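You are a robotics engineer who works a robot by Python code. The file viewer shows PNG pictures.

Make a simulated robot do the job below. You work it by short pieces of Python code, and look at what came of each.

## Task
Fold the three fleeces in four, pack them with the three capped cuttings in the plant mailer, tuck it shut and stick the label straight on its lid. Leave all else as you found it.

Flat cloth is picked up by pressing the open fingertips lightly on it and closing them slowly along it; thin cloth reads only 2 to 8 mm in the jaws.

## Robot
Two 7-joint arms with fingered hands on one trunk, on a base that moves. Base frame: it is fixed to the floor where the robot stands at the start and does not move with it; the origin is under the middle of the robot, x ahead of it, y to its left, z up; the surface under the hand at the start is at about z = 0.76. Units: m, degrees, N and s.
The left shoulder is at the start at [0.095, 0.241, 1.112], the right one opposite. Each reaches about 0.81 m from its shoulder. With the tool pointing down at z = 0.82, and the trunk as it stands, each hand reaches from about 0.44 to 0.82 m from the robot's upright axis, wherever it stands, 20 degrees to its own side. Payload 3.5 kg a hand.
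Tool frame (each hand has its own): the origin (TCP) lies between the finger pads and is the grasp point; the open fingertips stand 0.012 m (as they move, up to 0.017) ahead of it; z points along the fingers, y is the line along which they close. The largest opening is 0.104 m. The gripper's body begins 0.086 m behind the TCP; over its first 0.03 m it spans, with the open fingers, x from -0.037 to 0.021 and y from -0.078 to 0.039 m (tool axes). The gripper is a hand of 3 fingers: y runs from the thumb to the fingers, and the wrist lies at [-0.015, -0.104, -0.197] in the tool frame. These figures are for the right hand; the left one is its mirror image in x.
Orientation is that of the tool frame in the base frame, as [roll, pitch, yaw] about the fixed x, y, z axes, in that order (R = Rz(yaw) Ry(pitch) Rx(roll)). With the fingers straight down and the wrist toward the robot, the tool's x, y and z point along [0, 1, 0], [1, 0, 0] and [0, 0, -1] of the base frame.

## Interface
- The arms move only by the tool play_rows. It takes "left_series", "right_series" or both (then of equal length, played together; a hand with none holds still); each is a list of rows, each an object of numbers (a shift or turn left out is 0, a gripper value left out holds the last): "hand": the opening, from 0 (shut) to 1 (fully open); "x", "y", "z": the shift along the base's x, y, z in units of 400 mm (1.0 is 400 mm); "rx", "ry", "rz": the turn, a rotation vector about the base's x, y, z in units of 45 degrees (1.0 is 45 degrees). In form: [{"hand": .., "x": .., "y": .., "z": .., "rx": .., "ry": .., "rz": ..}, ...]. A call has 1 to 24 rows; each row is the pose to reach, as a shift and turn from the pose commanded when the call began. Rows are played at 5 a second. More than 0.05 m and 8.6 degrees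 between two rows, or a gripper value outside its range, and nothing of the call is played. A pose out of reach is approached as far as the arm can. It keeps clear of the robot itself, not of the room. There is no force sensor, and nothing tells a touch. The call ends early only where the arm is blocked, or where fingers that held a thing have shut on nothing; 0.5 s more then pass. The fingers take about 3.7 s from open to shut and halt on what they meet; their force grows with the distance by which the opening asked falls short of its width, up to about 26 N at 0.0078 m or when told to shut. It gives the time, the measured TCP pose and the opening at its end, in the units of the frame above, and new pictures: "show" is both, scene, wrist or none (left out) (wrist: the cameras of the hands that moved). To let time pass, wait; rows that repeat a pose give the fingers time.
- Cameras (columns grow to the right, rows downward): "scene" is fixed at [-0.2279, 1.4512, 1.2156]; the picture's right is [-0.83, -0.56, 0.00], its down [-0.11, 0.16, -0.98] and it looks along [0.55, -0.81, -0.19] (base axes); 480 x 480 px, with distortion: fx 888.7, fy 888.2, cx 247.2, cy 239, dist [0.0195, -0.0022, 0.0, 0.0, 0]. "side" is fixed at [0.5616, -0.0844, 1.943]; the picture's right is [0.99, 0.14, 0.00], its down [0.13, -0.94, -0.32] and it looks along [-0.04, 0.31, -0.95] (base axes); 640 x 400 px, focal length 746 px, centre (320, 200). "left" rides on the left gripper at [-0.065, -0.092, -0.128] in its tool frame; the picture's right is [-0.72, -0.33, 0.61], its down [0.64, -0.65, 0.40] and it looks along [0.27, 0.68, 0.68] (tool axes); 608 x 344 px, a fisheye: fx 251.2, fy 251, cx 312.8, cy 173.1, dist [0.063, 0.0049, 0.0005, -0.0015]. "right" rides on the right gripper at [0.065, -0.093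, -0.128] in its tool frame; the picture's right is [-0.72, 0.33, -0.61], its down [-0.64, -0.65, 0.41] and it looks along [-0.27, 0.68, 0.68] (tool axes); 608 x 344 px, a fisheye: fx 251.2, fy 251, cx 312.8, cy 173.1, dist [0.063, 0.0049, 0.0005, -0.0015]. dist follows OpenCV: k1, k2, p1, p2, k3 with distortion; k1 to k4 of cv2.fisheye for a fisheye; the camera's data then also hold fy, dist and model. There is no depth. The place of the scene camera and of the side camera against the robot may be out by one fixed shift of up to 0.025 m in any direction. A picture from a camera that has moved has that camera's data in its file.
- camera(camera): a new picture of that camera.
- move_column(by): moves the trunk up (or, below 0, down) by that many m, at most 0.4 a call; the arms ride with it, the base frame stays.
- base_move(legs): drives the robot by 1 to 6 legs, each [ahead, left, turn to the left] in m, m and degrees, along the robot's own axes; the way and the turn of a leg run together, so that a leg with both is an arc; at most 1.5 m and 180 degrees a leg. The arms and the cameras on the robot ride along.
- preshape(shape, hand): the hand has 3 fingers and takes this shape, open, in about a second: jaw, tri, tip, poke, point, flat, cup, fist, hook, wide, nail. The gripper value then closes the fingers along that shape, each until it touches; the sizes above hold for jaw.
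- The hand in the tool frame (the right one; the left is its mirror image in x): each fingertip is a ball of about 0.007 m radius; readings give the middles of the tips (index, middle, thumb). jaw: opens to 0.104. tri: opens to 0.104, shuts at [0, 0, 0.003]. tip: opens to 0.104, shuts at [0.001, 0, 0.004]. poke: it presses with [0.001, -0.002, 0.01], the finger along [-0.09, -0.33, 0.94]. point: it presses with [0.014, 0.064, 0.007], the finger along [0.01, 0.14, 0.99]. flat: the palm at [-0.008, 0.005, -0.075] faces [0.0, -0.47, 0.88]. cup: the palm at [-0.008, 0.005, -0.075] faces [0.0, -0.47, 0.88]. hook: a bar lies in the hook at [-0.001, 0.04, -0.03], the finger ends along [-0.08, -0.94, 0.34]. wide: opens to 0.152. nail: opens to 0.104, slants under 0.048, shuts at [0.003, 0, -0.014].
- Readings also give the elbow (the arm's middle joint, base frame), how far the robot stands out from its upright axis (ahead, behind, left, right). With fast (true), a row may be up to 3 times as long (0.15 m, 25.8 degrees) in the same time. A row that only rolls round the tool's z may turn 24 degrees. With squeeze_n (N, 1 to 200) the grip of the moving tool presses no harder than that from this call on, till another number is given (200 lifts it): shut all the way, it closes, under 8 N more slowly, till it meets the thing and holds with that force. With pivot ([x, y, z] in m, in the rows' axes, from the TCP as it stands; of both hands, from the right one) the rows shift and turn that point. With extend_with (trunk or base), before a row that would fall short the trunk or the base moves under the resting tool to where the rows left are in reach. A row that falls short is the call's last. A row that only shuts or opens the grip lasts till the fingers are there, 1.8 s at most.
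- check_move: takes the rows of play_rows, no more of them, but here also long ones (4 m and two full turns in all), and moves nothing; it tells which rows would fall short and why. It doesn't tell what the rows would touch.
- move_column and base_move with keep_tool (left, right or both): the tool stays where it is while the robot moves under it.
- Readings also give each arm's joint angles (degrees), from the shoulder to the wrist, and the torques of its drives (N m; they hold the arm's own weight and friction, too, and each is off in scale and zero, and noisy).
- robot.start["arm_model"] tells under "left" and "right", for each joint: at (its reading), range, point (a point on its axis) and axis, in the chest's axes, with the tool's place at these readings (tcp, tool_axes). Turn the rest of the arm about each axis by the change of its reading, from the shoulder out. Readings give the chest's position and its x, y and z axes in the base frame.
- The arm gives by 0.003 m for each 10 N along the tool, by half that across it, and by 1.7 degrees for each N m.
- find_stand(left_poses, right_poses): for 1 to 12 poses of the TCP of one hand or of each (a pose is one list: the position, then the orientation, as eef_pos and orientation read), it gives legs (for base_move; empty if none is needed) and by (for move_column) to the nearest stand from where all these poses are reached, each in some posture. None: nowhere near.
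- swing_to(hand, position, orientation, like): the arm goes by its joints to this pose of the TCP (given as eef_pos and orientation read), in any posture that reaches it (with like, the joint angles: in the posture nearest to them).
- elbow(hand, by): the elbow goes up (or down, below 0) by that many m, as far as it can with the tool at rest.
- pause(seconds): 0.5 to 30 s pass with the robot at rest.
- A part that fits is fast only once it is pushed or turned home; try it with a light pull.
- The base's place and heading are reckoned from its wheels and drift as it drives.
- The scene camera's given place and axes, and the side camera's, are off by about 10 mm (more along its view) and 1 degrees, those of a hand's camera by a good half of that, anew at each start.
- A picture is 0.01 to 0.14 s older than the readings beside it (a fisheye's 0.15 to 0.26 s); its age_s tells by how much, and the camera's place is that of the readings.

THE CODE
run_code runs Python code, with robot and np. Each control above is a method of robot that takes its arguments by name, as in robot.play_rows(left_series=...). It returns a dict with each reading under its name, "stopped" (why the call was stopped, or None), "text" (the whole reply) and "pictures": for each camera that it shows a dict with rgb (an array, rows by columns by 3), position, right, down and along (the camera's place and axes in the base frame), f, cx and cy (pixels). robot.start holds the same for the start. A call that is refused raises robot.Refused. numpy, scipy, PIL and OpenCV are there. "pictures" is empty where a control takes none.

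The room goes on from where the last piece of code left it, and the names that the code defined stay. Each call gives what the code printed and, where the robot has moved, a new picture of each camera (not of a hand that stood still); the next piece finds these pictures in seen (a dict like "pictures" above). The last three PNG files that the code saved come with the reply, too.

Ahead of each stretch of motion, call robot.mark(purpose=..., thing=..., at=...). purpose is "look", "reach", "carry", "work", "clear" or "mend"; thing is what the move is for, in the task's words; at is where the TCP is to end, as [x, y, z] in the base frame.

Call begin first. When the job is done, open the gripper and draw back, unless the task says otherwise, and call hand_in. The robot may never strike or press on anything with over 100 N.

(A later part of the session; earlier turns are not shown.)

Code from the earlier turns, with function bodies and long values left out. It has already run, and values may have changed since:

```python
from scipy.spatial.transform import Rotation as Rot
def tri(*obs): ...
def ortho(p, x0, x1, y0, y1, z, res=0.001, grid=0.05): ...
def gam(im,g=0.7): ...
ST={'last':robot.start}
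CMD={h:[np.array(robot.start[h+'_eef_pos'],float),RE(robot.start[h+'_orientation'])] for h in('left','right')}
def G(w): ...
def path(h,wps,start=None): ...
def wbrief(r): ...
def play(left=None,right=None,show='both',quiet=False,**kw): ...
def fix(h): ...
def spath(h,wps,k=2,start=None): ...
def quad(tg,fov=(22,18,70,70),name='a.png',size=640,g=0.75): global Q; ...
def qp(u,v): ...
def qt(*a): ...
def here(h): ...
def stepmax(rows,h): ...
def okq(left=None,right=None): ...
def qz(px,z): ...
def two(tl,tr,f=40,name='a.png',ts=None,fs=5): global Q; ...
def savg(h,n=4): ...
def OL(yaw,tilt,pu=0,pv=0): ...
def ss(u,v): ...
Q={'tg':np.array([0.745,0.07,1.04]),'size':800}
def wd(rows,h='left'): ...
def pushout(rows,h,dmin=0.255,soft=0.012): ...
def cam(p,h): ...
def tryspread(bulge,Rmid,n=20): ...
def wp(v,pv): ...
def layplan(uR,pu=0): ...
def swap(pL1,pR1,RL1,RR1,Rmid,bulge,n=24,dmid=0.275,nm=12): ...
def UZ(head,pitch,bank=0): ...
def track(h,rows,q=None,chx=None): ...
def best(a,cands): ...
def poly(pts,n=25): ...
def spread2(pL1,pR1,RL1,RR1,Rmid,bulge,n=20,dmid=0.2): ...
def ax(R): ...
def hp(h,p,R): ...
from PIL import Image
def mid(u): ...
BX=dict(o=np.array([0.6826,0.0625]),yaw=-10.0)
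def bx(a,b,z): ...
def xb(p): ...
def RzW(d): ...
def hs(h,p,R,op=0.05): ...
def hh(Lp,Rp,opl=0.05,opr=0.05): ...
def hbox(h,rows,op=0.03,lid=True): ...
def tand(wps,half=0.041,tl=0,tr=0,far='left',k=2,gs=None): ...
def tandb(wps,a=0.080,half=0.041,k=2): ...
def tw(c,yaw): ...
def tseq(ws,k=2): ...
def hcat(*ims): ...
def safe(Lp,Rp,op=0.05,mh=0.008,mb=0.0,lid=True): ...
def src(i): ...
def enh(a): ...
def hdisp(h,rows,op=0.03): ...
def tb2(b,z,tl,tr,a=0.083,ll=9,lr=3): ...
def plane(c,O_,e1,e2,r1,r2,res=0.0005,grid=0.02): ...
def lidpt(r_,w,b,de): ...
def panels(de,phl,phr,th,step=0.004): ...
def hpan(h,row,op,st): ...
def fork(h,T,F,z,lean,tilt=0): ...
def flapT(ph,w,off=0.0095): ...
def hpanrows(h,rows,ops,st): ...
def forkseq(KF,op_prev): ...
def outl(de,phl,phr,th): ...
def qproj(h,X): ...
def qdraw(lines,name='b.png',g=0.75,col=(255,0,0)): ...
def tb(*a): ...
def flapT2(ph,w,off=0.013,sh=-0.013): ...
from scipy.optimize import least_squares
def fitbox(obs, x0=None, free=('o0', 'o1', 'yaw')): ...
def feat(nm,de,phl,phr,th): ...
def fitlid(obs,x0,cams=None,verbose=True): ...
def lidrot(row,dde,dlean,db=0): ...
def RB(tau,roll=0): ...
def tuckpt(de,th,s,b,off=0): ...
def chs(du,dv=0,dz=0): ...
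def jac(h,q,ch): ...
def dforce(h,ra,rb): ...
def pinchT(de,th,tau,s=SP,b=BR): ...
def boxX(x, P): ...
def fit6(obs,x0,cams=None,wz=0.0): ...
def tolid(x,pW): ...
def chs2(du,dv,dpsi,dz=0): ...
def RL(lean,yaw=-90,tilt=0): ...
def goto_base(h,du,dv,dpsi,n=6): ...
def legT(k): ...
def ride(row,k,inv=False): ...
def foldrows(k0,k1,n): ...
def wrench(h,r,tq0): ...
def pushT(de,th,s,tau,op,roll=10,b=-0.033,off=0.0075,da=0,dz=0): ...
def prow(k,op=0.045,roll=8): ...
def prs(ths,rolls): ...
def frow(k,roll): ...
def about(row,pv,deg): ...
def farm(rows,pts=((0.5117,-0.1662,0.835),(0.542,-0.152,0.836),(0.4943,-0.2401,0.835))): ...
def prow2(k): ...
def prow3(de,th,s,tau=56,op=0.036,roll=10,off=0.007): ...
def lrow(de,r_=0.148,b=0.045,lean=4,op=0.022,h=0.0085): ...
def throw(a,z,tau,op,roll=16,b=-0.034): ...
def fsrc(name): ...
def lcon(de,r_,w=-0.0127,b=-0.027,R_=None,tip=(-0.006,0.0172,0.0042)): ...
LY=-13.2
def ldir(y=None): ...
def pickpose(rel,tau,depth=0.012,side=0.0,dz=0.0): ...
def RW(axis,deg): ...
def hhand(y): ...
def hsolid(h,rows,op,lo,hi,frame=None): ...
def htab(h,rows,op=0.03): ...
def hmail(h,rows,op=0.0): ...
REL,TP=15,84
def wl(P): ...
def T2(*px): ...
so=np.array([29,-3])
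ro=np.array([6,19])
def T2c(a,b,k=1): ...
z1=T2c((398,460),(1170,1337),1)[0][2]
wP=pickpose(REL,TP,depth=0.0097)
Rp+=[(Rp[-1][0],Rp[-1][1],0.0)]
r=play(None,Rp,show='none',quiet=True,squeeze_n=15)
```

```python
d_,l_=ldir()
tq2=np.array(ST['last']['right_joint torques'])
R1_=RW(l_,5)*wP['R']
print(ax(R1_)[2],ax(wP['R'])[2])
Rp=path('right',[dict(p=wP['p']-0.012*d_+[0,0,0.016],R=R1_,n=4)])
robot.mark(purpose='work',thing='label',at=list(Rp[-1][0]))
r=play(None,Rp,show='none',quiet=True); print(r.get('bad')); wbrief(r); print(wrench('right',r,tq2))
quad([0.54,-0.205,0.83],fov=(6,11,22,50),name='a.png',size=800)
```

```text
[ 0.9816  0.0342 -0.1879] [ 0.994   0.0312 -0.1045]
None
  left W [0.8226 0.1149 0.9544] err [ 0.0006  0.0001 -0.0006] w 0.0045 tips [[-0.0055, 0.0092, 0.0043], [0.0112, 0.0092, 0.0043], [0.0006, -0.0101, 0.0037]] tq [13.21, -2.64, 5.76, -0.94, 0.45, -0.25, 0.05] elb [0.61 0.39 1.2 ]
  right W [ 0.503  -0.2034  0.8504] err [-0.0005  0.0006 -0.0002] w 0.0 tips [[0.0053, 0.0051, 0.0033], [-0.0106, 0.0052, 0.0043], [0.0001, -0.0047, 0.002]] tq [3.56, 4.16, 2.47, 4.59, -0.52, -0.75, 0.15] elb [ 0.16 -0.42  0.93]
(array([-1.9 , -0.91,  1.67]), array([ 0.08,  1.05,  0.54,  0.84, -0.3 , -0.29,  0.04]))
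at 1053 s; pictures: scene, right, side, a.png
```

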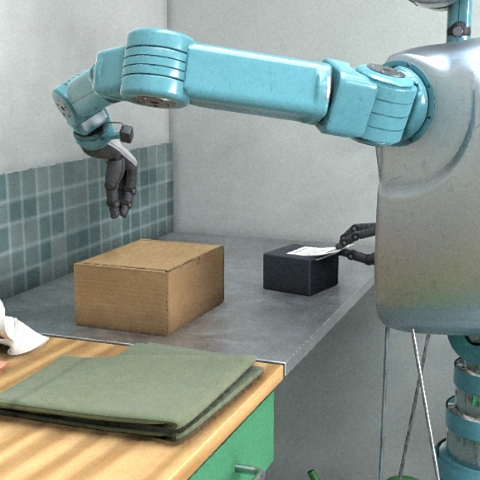

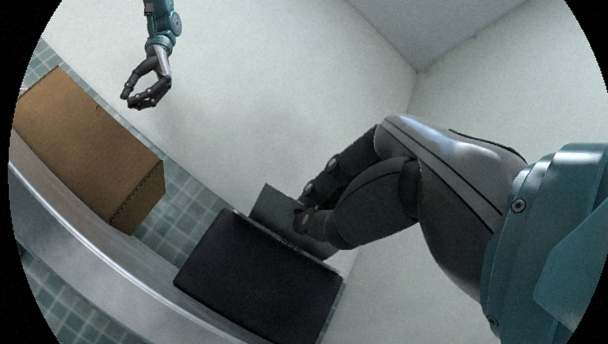

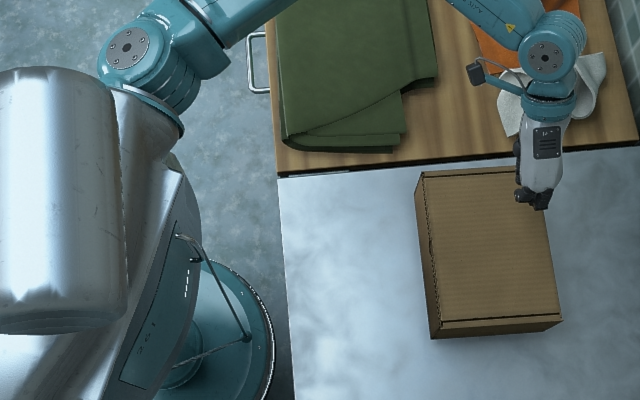

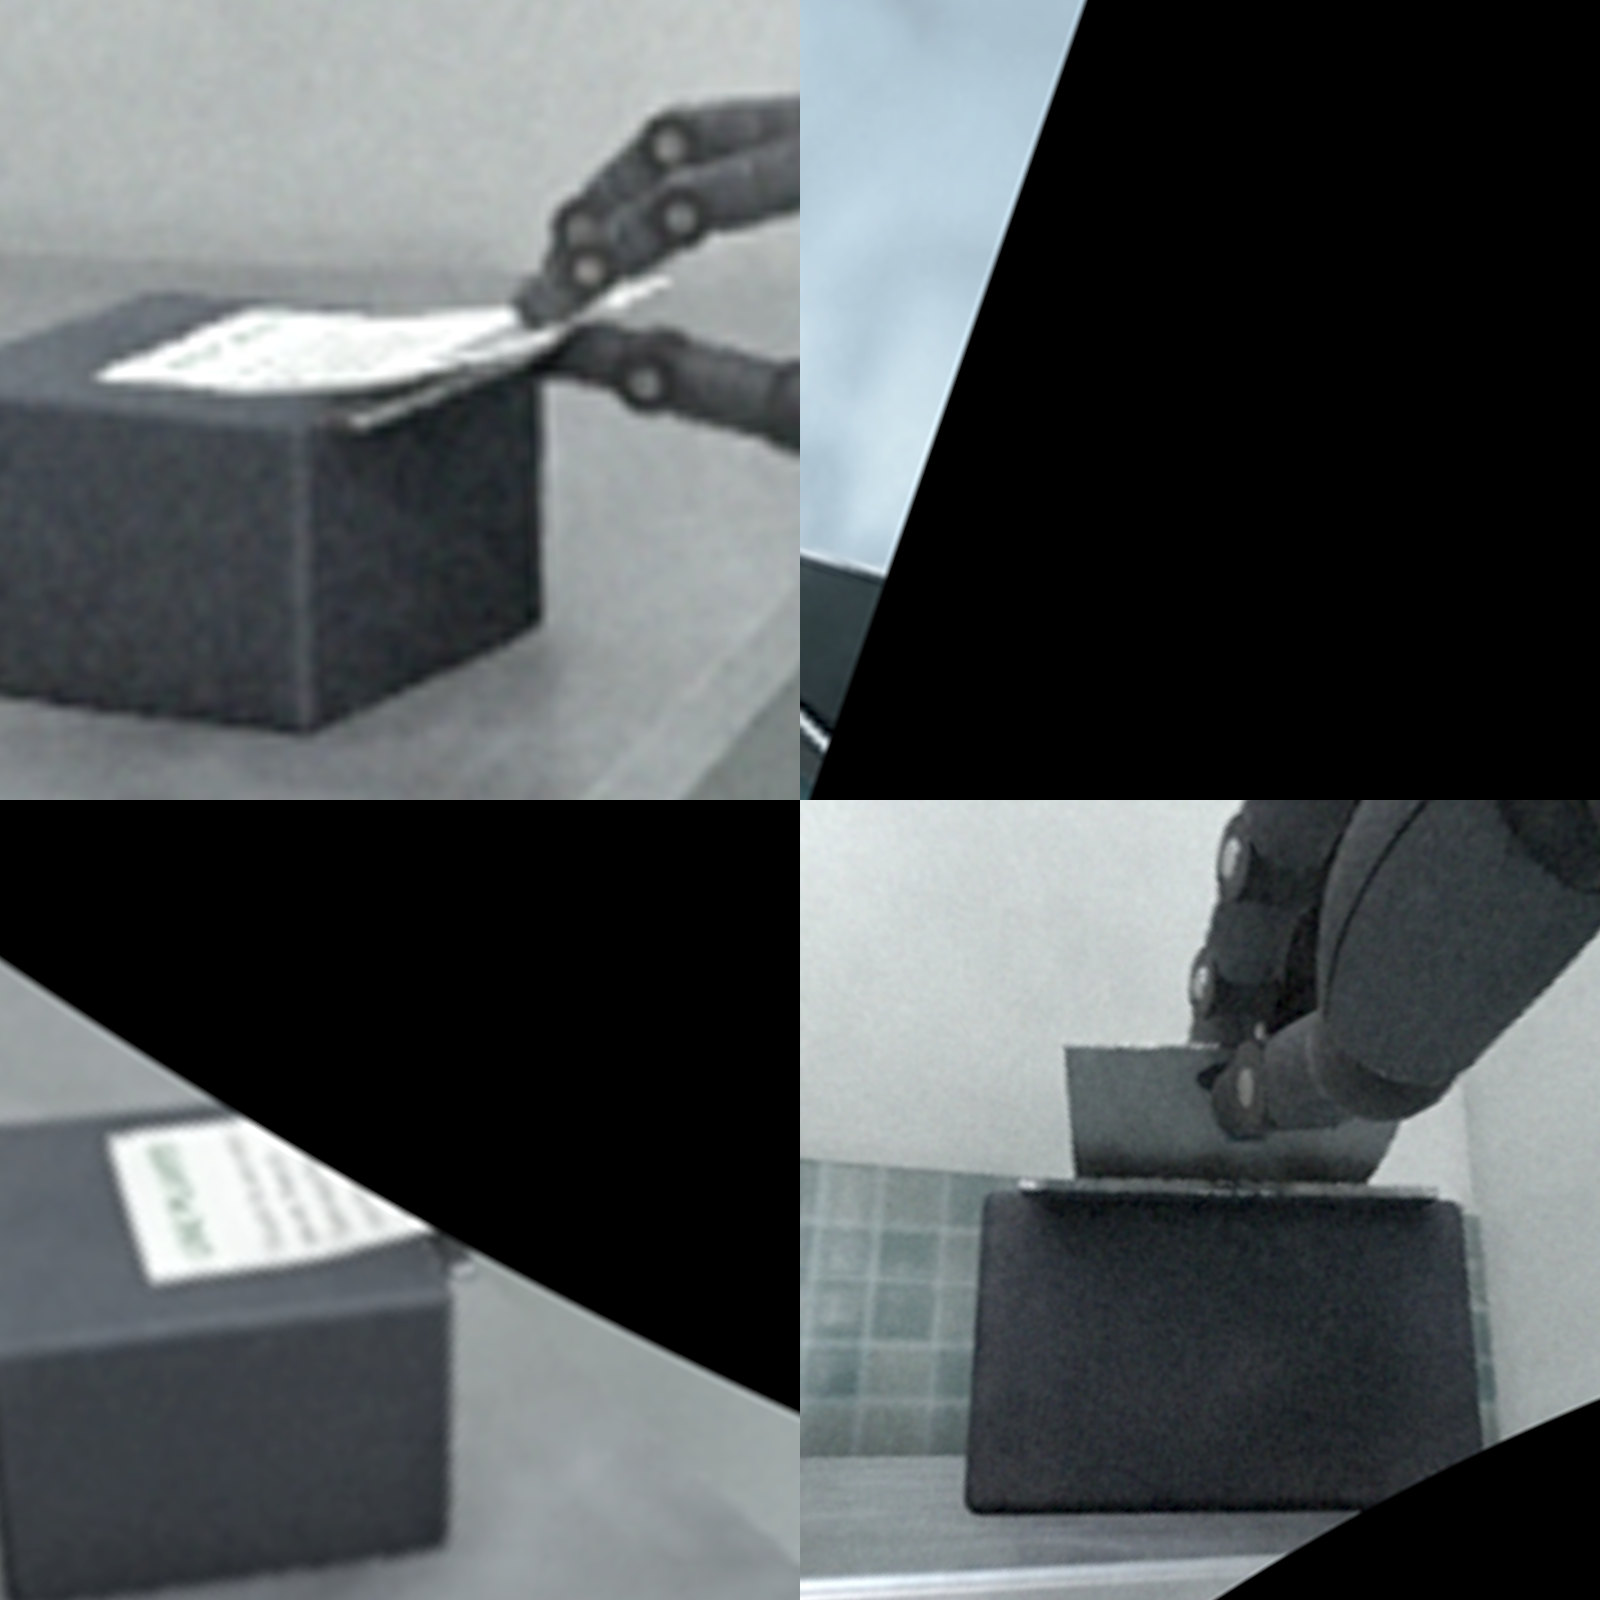

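```python
p1=here('right')
Rp=spath('right',[dict(p=p1-0.016*d_+[0,0,0.035],R=RW(l_,9)*wP['R'],n=3),dict(p=p1-0.016*d_+[0,0,0.095],R=RW(l_,4)*wP['R'],n=4)],1)
print(okq(None,Rp))
assert okq(None,Rp)[0]
robot.mark(purpose='work',thing='label',at=list(Rp[-1][0]))
r=play(None,Rp,show='none',quiet=True); print(r.get('bad')); wbrief(r); print(wrench('right',r,tq2))
quad([0.53,-0.205,0.89],fov=(7,11,28,60),name='a.png',size=800)
```

```text
(True, '')
None
  left W [0.8228 0.1149 0.9543] err [ 0.0008  0.0001 -0.0007] w 0.0045 tips [[-0.0055, 0.0092, 0.0043], [0.0112, 0.0092, 0.0043], [0.0006, -0.0101, 0.0037]] tq [13.11, -2.72, 5.81, -1.0, 0.46, -0.24, 0.05] elb [0.61 0.39 1.2 ]
  right W [ 0.4878 -0.2007  0.9461] err [ 0.     -0.0002  0.0005] w 0.0 tips [[0.0053, 0.0051, 0.0033], [-0.0106, 0.0052, 0.0043], [0.0001, -0.0047, 0.002]] tq [3.95, 4.26, 2.87, 5.07, -0.55, -0.56, 0.07] elb [ 0.14 -0.45  0.96]
(array([-0.84, -0.5 ,  1.94]), array([ 0.47,  1.15,  0.94,  1.32, -0.33, -0.1 , -0.04]))
at 1055 s; pictures: scene, right, side, a.png
```

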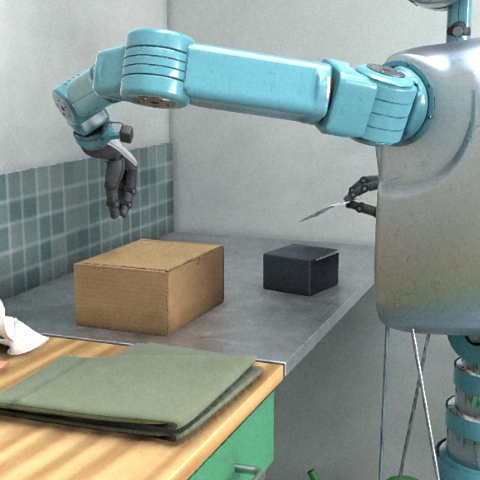

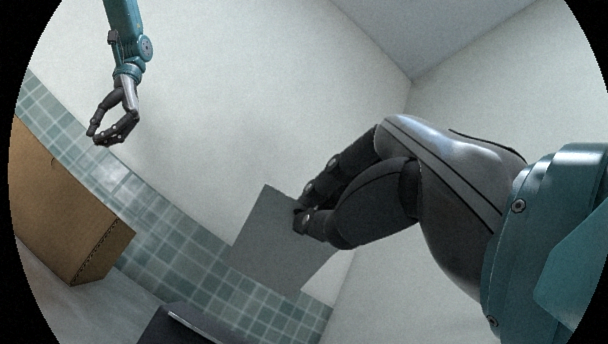

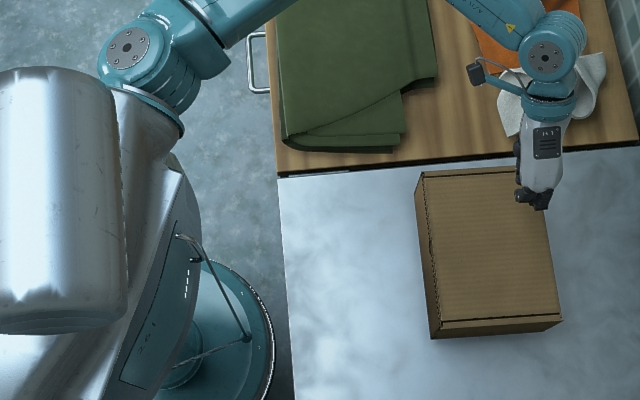

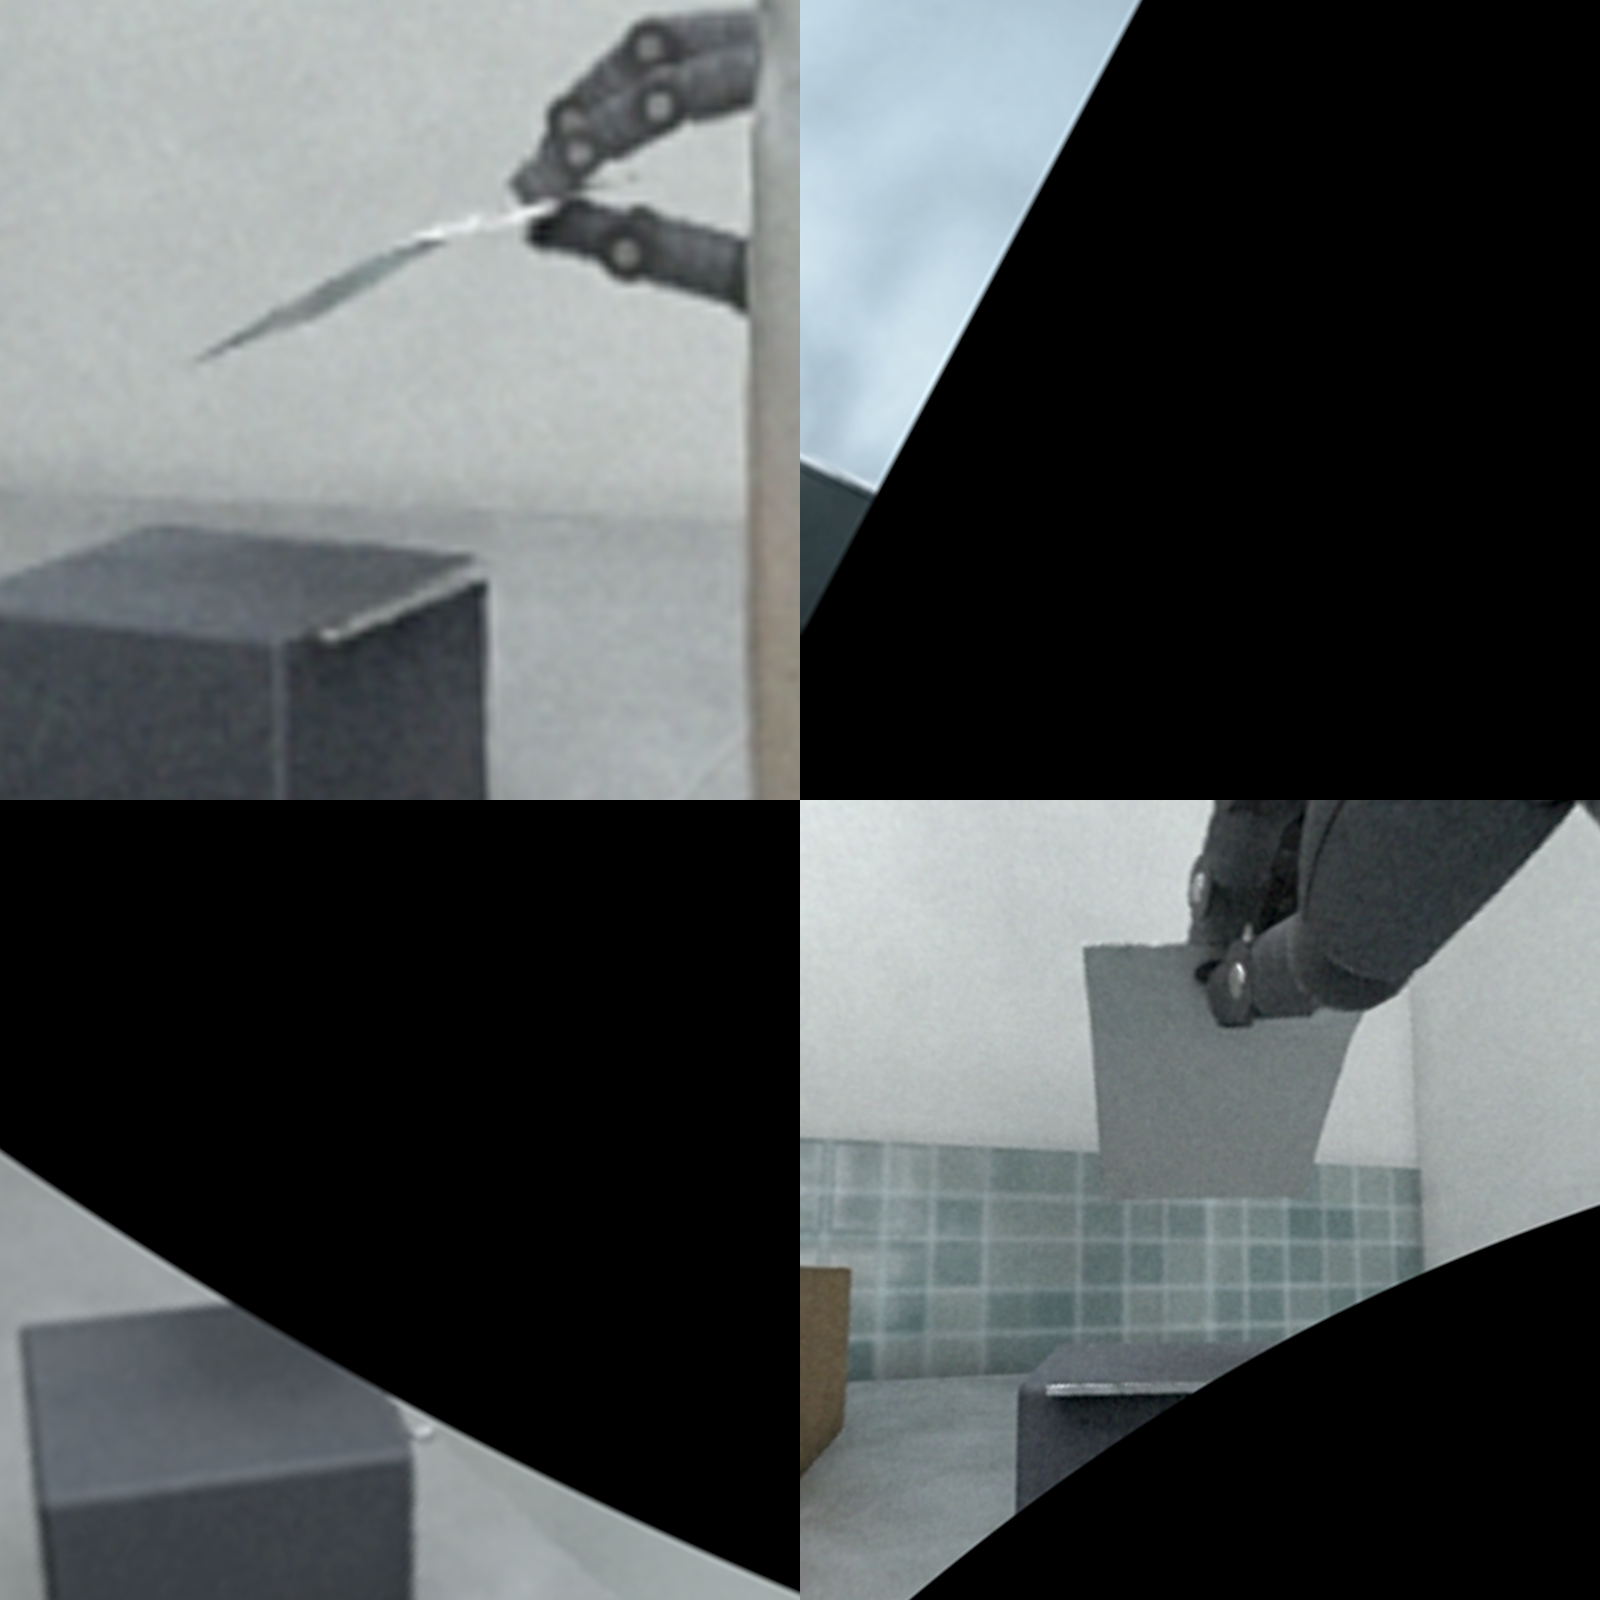

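```python
so=np.array([17,-2]); ro=np.array([3,9.5])
FLc=T2c((198,361),(1102,1198)); FRc=T2c((305,319),(1307,1198)); print(FLc,FRc)
for p in ((440,236),(470,225),(500,218)): print(p,T2c(p,(1084,946)))
pR=here('right'); A_=ax(CMD['right'][1])
for c in (FLc[0],FRc[0]): print((c-pR).round(4),(A_@(c-pR)).round(4))
e=FLc[0]-FRc[0]; print('far edge yaw',np.degrees(np.arctan2(-e[0],e[1])),'len',np.linalg.norm(e),'dz',e[2])
```

```text
(array([ 0.5851, -0.1851,  0.8998]), [0.001, 0.001]) (array([ 0.5773, -0.2646,  0.9002]), [0.001, 0.001])
(440, 236) (array([ 0.5084, -0.1621,  0.9478]), [0.0076, 0.0076])
(470, 225) (array([ 0.5021, -0.1622,  0.9481]), [0.0044, 0.0044])
(500, 218) (array([ 0.4956, -0.1621,  0.9478]), [0.0016, 0.0016])
[ 0.0973  0.0153 -0.0457] [ 0.0115 -0.0285  0.1042]
[ 0.0895 -0.0642 -0.0454] [-0.0677 -0.0285  0.0938]
far edge yaw -5.606874834754145 len 0.07990707619788928 dz -0.00032726758284151725
at 1055 s; pictures: none, as the robot has not moved
```

```python
BX['o']=np.array([0.6965,0.0585]); BX['yaw']=-0.3
Rlab=RW([0,0,1],BX['yaw']-LY)*wP['R']      # label level and in line with the mailer
def Rl(al): return RW(ldir(BX['yaw'])[1],al)*Rlab
pH=bx(0.050,0.001,0.941)
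Rp=spath('right',[dict(p=[0.57,-0.10,0.968],R=RW([0,0,1],7)*CMD['right'][1],n=4),dict(p=[0.70,0.025,0.962],R=Rl(7),n=5),dict(p=pH,R=Rl(8),n=4)],2)
Lp=[tuple(CMD['left'])+(None,)]*len(Rp)
print(okq(None,Rp),stepmax(Rp,'right'),hh(Lp,Rp,0.004,0).min(),hdisp('right',Rp,0).min(),hmail('right',Rp).min(),farm(Rp).min())
assert okq(None,Rp)[0]
robot.mark(purpose='carry',thing='label',at=list(Rp[-1][0]))
r=play(None,Rp,show='none',quiet=True); print(r.get('bad')); wbrief(r)
quad(bx(0.09,0,0.885),fov=(9,15,70,70),name='a.png',size=900)
```

```text
(True, '') (1.8, np.float64(0.036)) 0.047 0.074 0.031 0.099
None
  left W [0.8228 0.1147 0.9541] err [ 0.0008 -0.0001 -0.0009] w 0.0045 tips [[-0.0055, 0.0092, 0.0043], [0.0112, 0.0092, 0.0043], [0.0006, -0.0101, 0.0037]] tq [13.6, -2.25, 5.86, -0.79, 0.45, -0.18, 0.07] elb [0.61 0.39 1.2 ]
  right W [0.746  0.0593 0.9409] err [-0.0005 -0.0001 -0.0001] w 0.0 tips [[0.0053, 0.0051, 0.0033], [-0.0111, 0.0055, 0.0031], [0.0001, -0.0047, 0.002]] tq [9.78, -6.1, 4.57, 4.61, -0.33, -0.37, 0.0] elb [ 0.38 -0.24  0.93]
at 1058 s; pictures: scene, right, side, a.png
```

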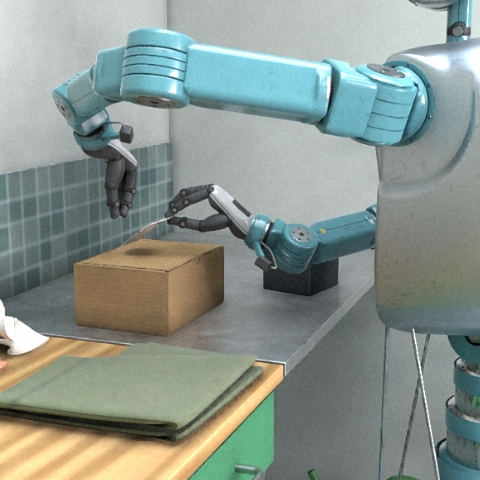

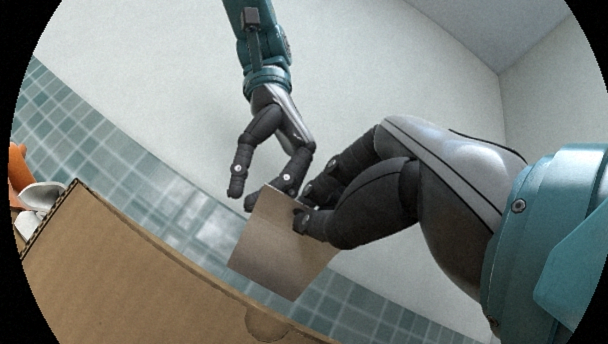

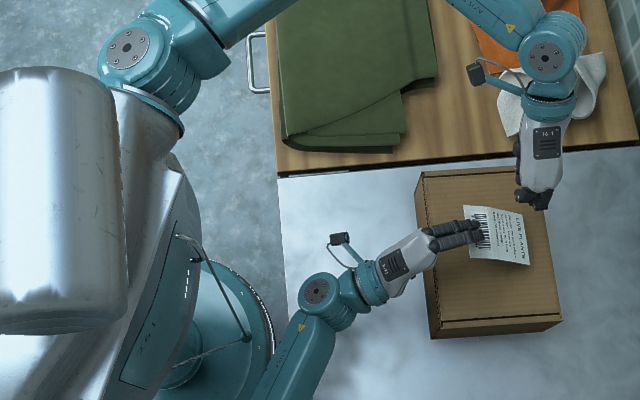

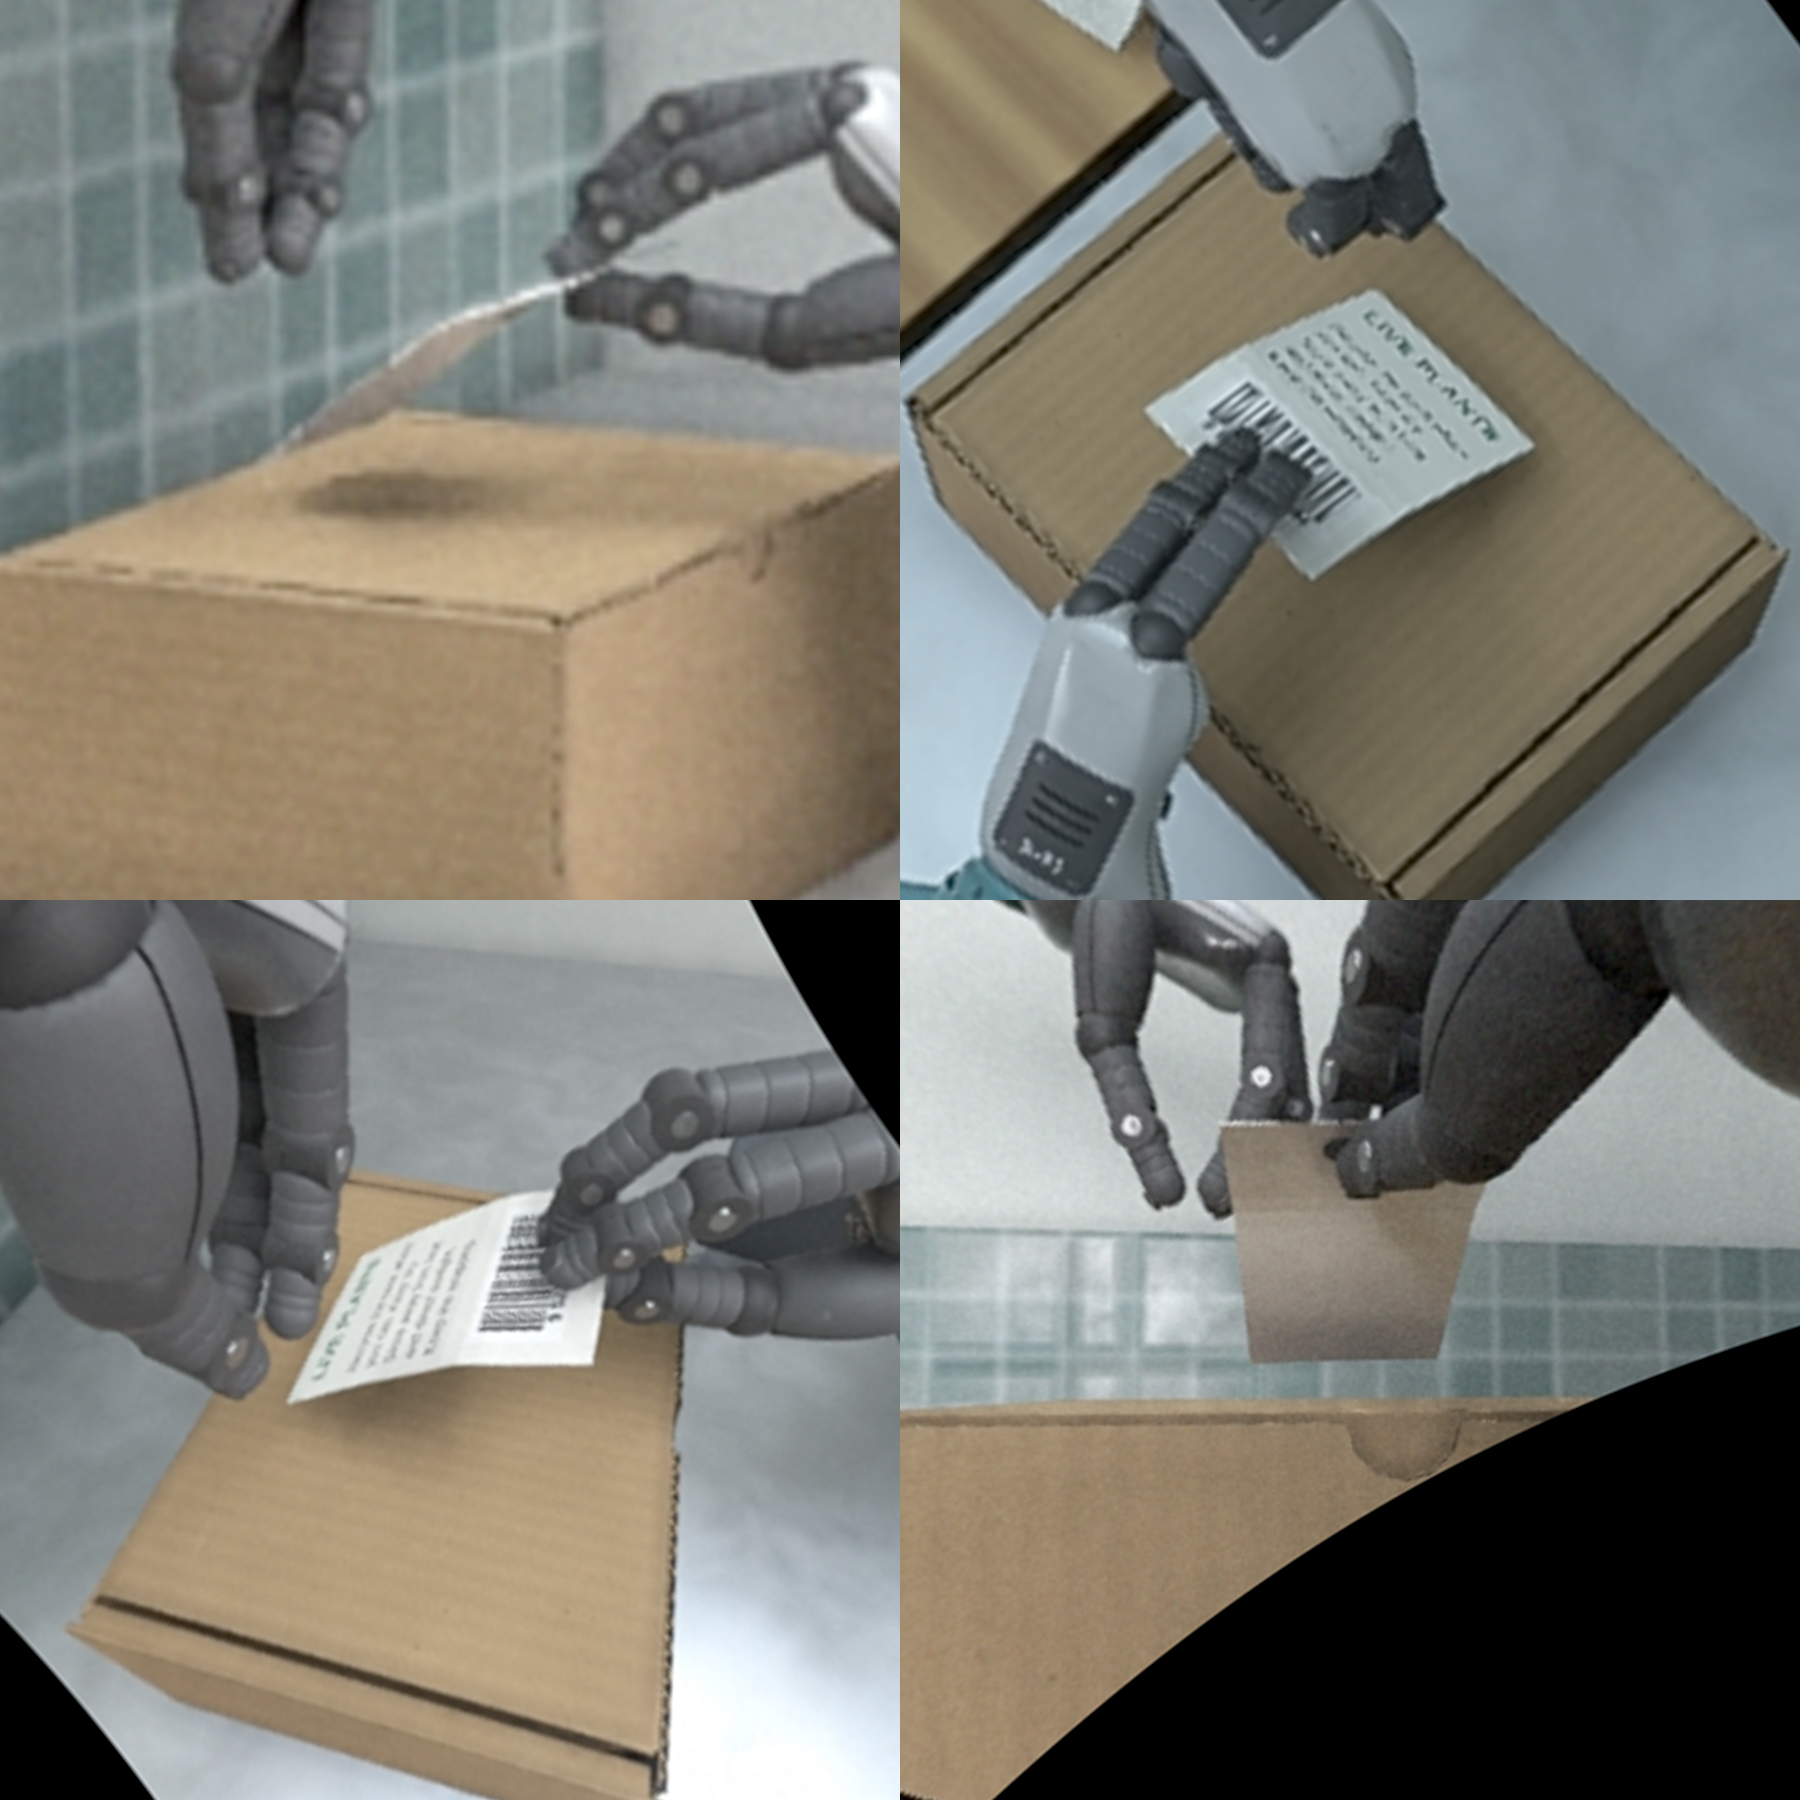

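```python
FLl=T2((1379,289),(288,1403),(1250,1362),(277,449)); FRl=T2((1535,446),(360,1256),(1438,1358)); NLl=T2((1144,410),(592,1365),(1221,1126))
for c in (FLl,FRl,NLl): print(c,xb(c[0]).round(4))
def yawb(pl,pr): e=np.array(pl)-np.array(pr); return round(np.degrees(np.arctan2(-e[0],e[1])),2),round(np.linalg.norm(e),4),round(e[2],4)
print('far',yawb(FLl[0],FRl[0]))
zf=FLl[0][2]; zn=NLl[0][2]
a1,a2,a3,a4=qz((1379,289),zf),qz((1535,446),zf),qz((1144,410),zn),qz((1312,579),zn)
print('side far',yawb(a1,a2),'near',yawb(a3,a4),'axis',np.degrees(np.arctan2(*((a1+a2-a3-a4)[[1,0]]))), [xb(x).round(4) for x in(a1,a2,a3,a4)])
cl,cr,hr=qz((920,413),0.871),qz((1388,884),0.871),qz((1757,541),0.871)
print('lid front',yawb(cl,cr),'right side',np.degrees(np.arctan2(*((hr-cr)[[1,0]]))),[xb(x).round(4) for x in(cl,cr,hr)])
hl,cl2=qz((98,1600),0.871),qz((652,1760),0.871); print('left cam side',np.degrees(np.arctan2(*((hl-cl2)[[1,0]]))),xb(hl).round(4),xb(cl2).round(4))
cs=fix('side'); im=ortho(cs,0.68,0.89,-0.08,0.19,0.871,res=0.00025,grid=None); Image.fromarray(gam(im,0.75)).save('b.png')
```

```text
(array([0.8321, 0.0911, 0.8848]), [0.0017, 0.0061, 0.0027, 0.008]) [0.1354 0.0333 0.8848]
(array([0.8331, 0.0159, 0.8842]), [0.0025, 0.0027, 0.0006]) [ 0.1368 -0.0419  0.8842]
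(array([0.7377, 0.0978, 0.9389]), [0.0016, 0.0009, 0.0009]) [0.041  0.0395 0.9389]
far (np.float64(0.79), np.float64(0.0752), np.float64(0.0006))
side far (np.float64(-2.68), np.float64(0.0755), np.float64(0.0)) near (np.float64(-1.58), np.float64(0.0764), np.float64(0.0)) axis -4.312280611025228 [array([0.1372, 0.0335, 0.8848]), array([ 0.134 , -0.042 ,  0.8848]), array([0.04  , 0.0407, 0.9389]), array([ 0.0383, -0.0357,  0.9389])]
lid front (np.float64(-0.92), np.float64(0.2228), np.float64(0.0)) right side -1.869369888832483 [array([0.0012, 0.1137, 0.871 ]), array([-0.0012, -0.109 ,  0.871 ]), array([ 0.166 , -0.1136,  0.871 ])]
left cam side -1.4507378302884497 [0.1755 0.111  0.871 ] [0.0072 0.1144 0.871 ]
at 1058 s; pictures: b.png
```

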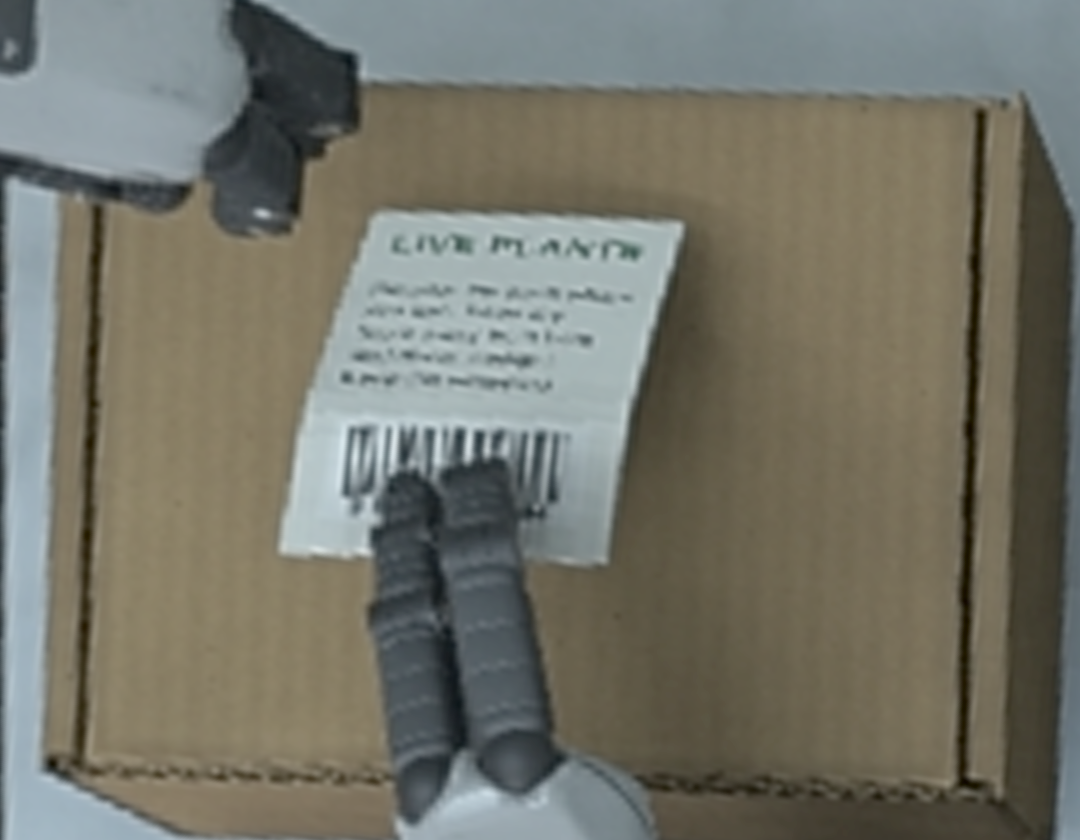

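```python
quad(bx(0.088,0,0.905),fov=(5.5,8,46,40),name='a.png',size=900)
```

```text
at 1058 s; pictures: a.png
```

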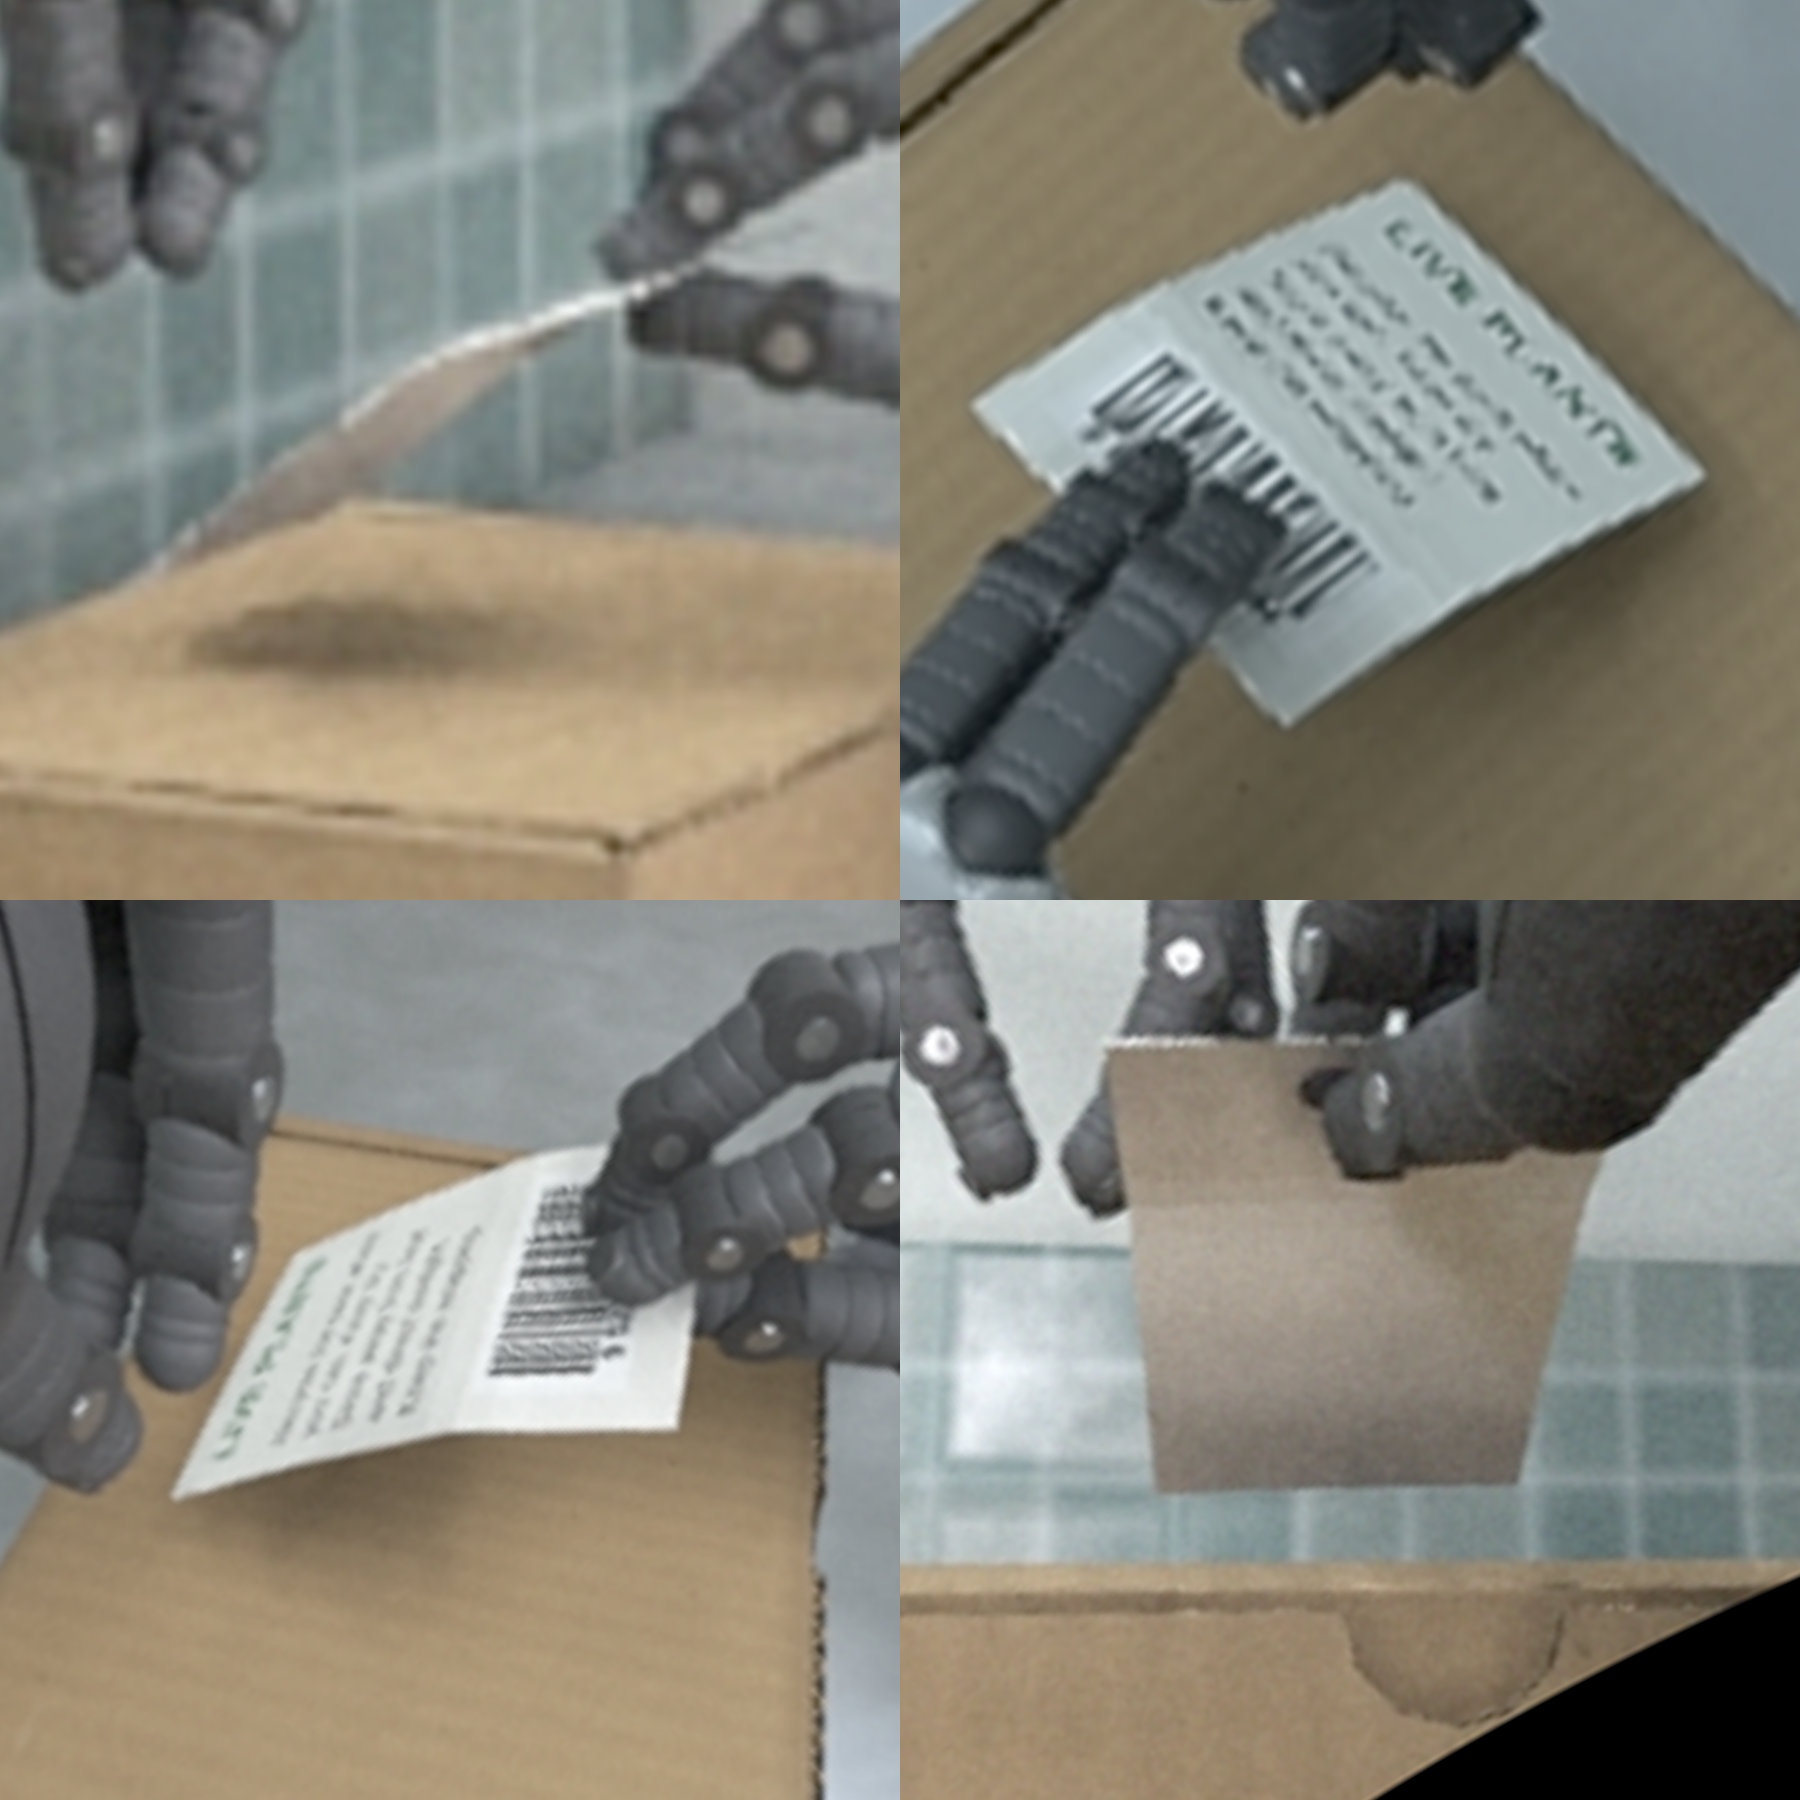

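```python
def labpts(x):
    o=np.array(x[:3]); R_=Rot.from_euler('xyz',[x[4],0,x[3]],degrees=True); w_=x[8]/2; s_=x[9]/3
    C=[np.zeros(3)]
    for a_ in x[5:8]: C.append(C[-1]+s_*np.array([np.cos(np.radians(a_)),0,-np.sin(np.radians(a_))]))
    return {k+sd:o+R_.apply(c+[0,sg*w_,0]) for k,c in zip(('N','K','M','F'),C) for sd,sg in(('L',1),('R',-1))}
def fitlab(obs,x0,wo=0.3):
    n=Q['size']; cams=['scene','side','left','right']
    def res(y):
        P=labpts(y[:10]); out=[]
        for nm,px in obs:
            ci=int(px[1]//n)*2+int(px[0]//n); h=cams[ci]
            uv,zz=qproj(h,P[nm]); k=np.tan(np.radians(Q[h][1]/2))*2/n*zz[0]
            out+=list((uv[0]-np.array(px)%n)*k*1000+y[10+2*ci:12+2*ci])
        return np.r_[out,y[10:]*wo,(y[6]-y[7])*0.03]
    s=least_squares(res,np.r_[x0,np.zeros(8)],x_scale=np.r_[[.001]*3,[1]*5,.001,.001,[1]*8]); y=s.x
    J=s.jac; sd=np.sqrt(np.diag(np.linalg.inv(J.T@J)))*0.5
    print('near mid',xb(y[:3]).round(4),'yaw %.2f±%.2f roll %.2f±%.2f'%(y[3],sd[3],y[4],sd[4]),'pitches',y[5:8].round(1),'size',y[8:10].round(4),'offs',y[10:].round(1),'rms',np.sqrt(np.mean(s.fun**2)).round(2))
    return y[:10]
obsL=[('NL',(971,405)),('NR',(1287,728)),('FL',(1406,176)),('FR',(1708,476)),('KL',(1143,290)),('KR',(1448,603)),
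('NL',(678,1429)),('KL',(453,1433)),('FL',(172,1499)),('FR',(297,1252)),('KR',(525,1158)),
('NL',(1108,1047)),('FL',(1158,1493)),('FR',(1519,1483)),('KL',(1133,1207))]
yl=fitlab(obsL,[0.737,0.06,0.941,-1.5,0,20,35,35,0.076,0.113])
print({k:xb(v).round(4) for k,v in labpts(yl).items()})
for h,ob in (('side',obsL[:6]),('left',obsL[6:11])): pass
```

```text
near mid [0.0412 0.0018 0.9414] yaw -2.02±0.17 roll -1.89±0.26 pitches [18.  36.5 36.5] size [0.0768 0.1146] offs [ 0.   0.  -1.8  1.7 -0.9  0.2  1.6  1.3] rms 0.64
{'NL': array([0.0424, 0.0402, 0.9401]), 'NR': array([ 0.0401, -0.0366,  0.9427]), 'KL': array([0.0787, 0.0387, 0.9283]), 'KR': array([ 0.0764, -0.0381,  0.9308]), 'ML': array([0.1093, 0.037 , 0.9056]), 'MR': array([ 0.107 , -0.0397,  0.9081]), 'FL': array([0.14  , 0.0353, 0.8829]), 'FR': array([ 0.1377, -0.0414,  0.8854])}
at 1058 s; pictures: none, as the robot has not moved
```

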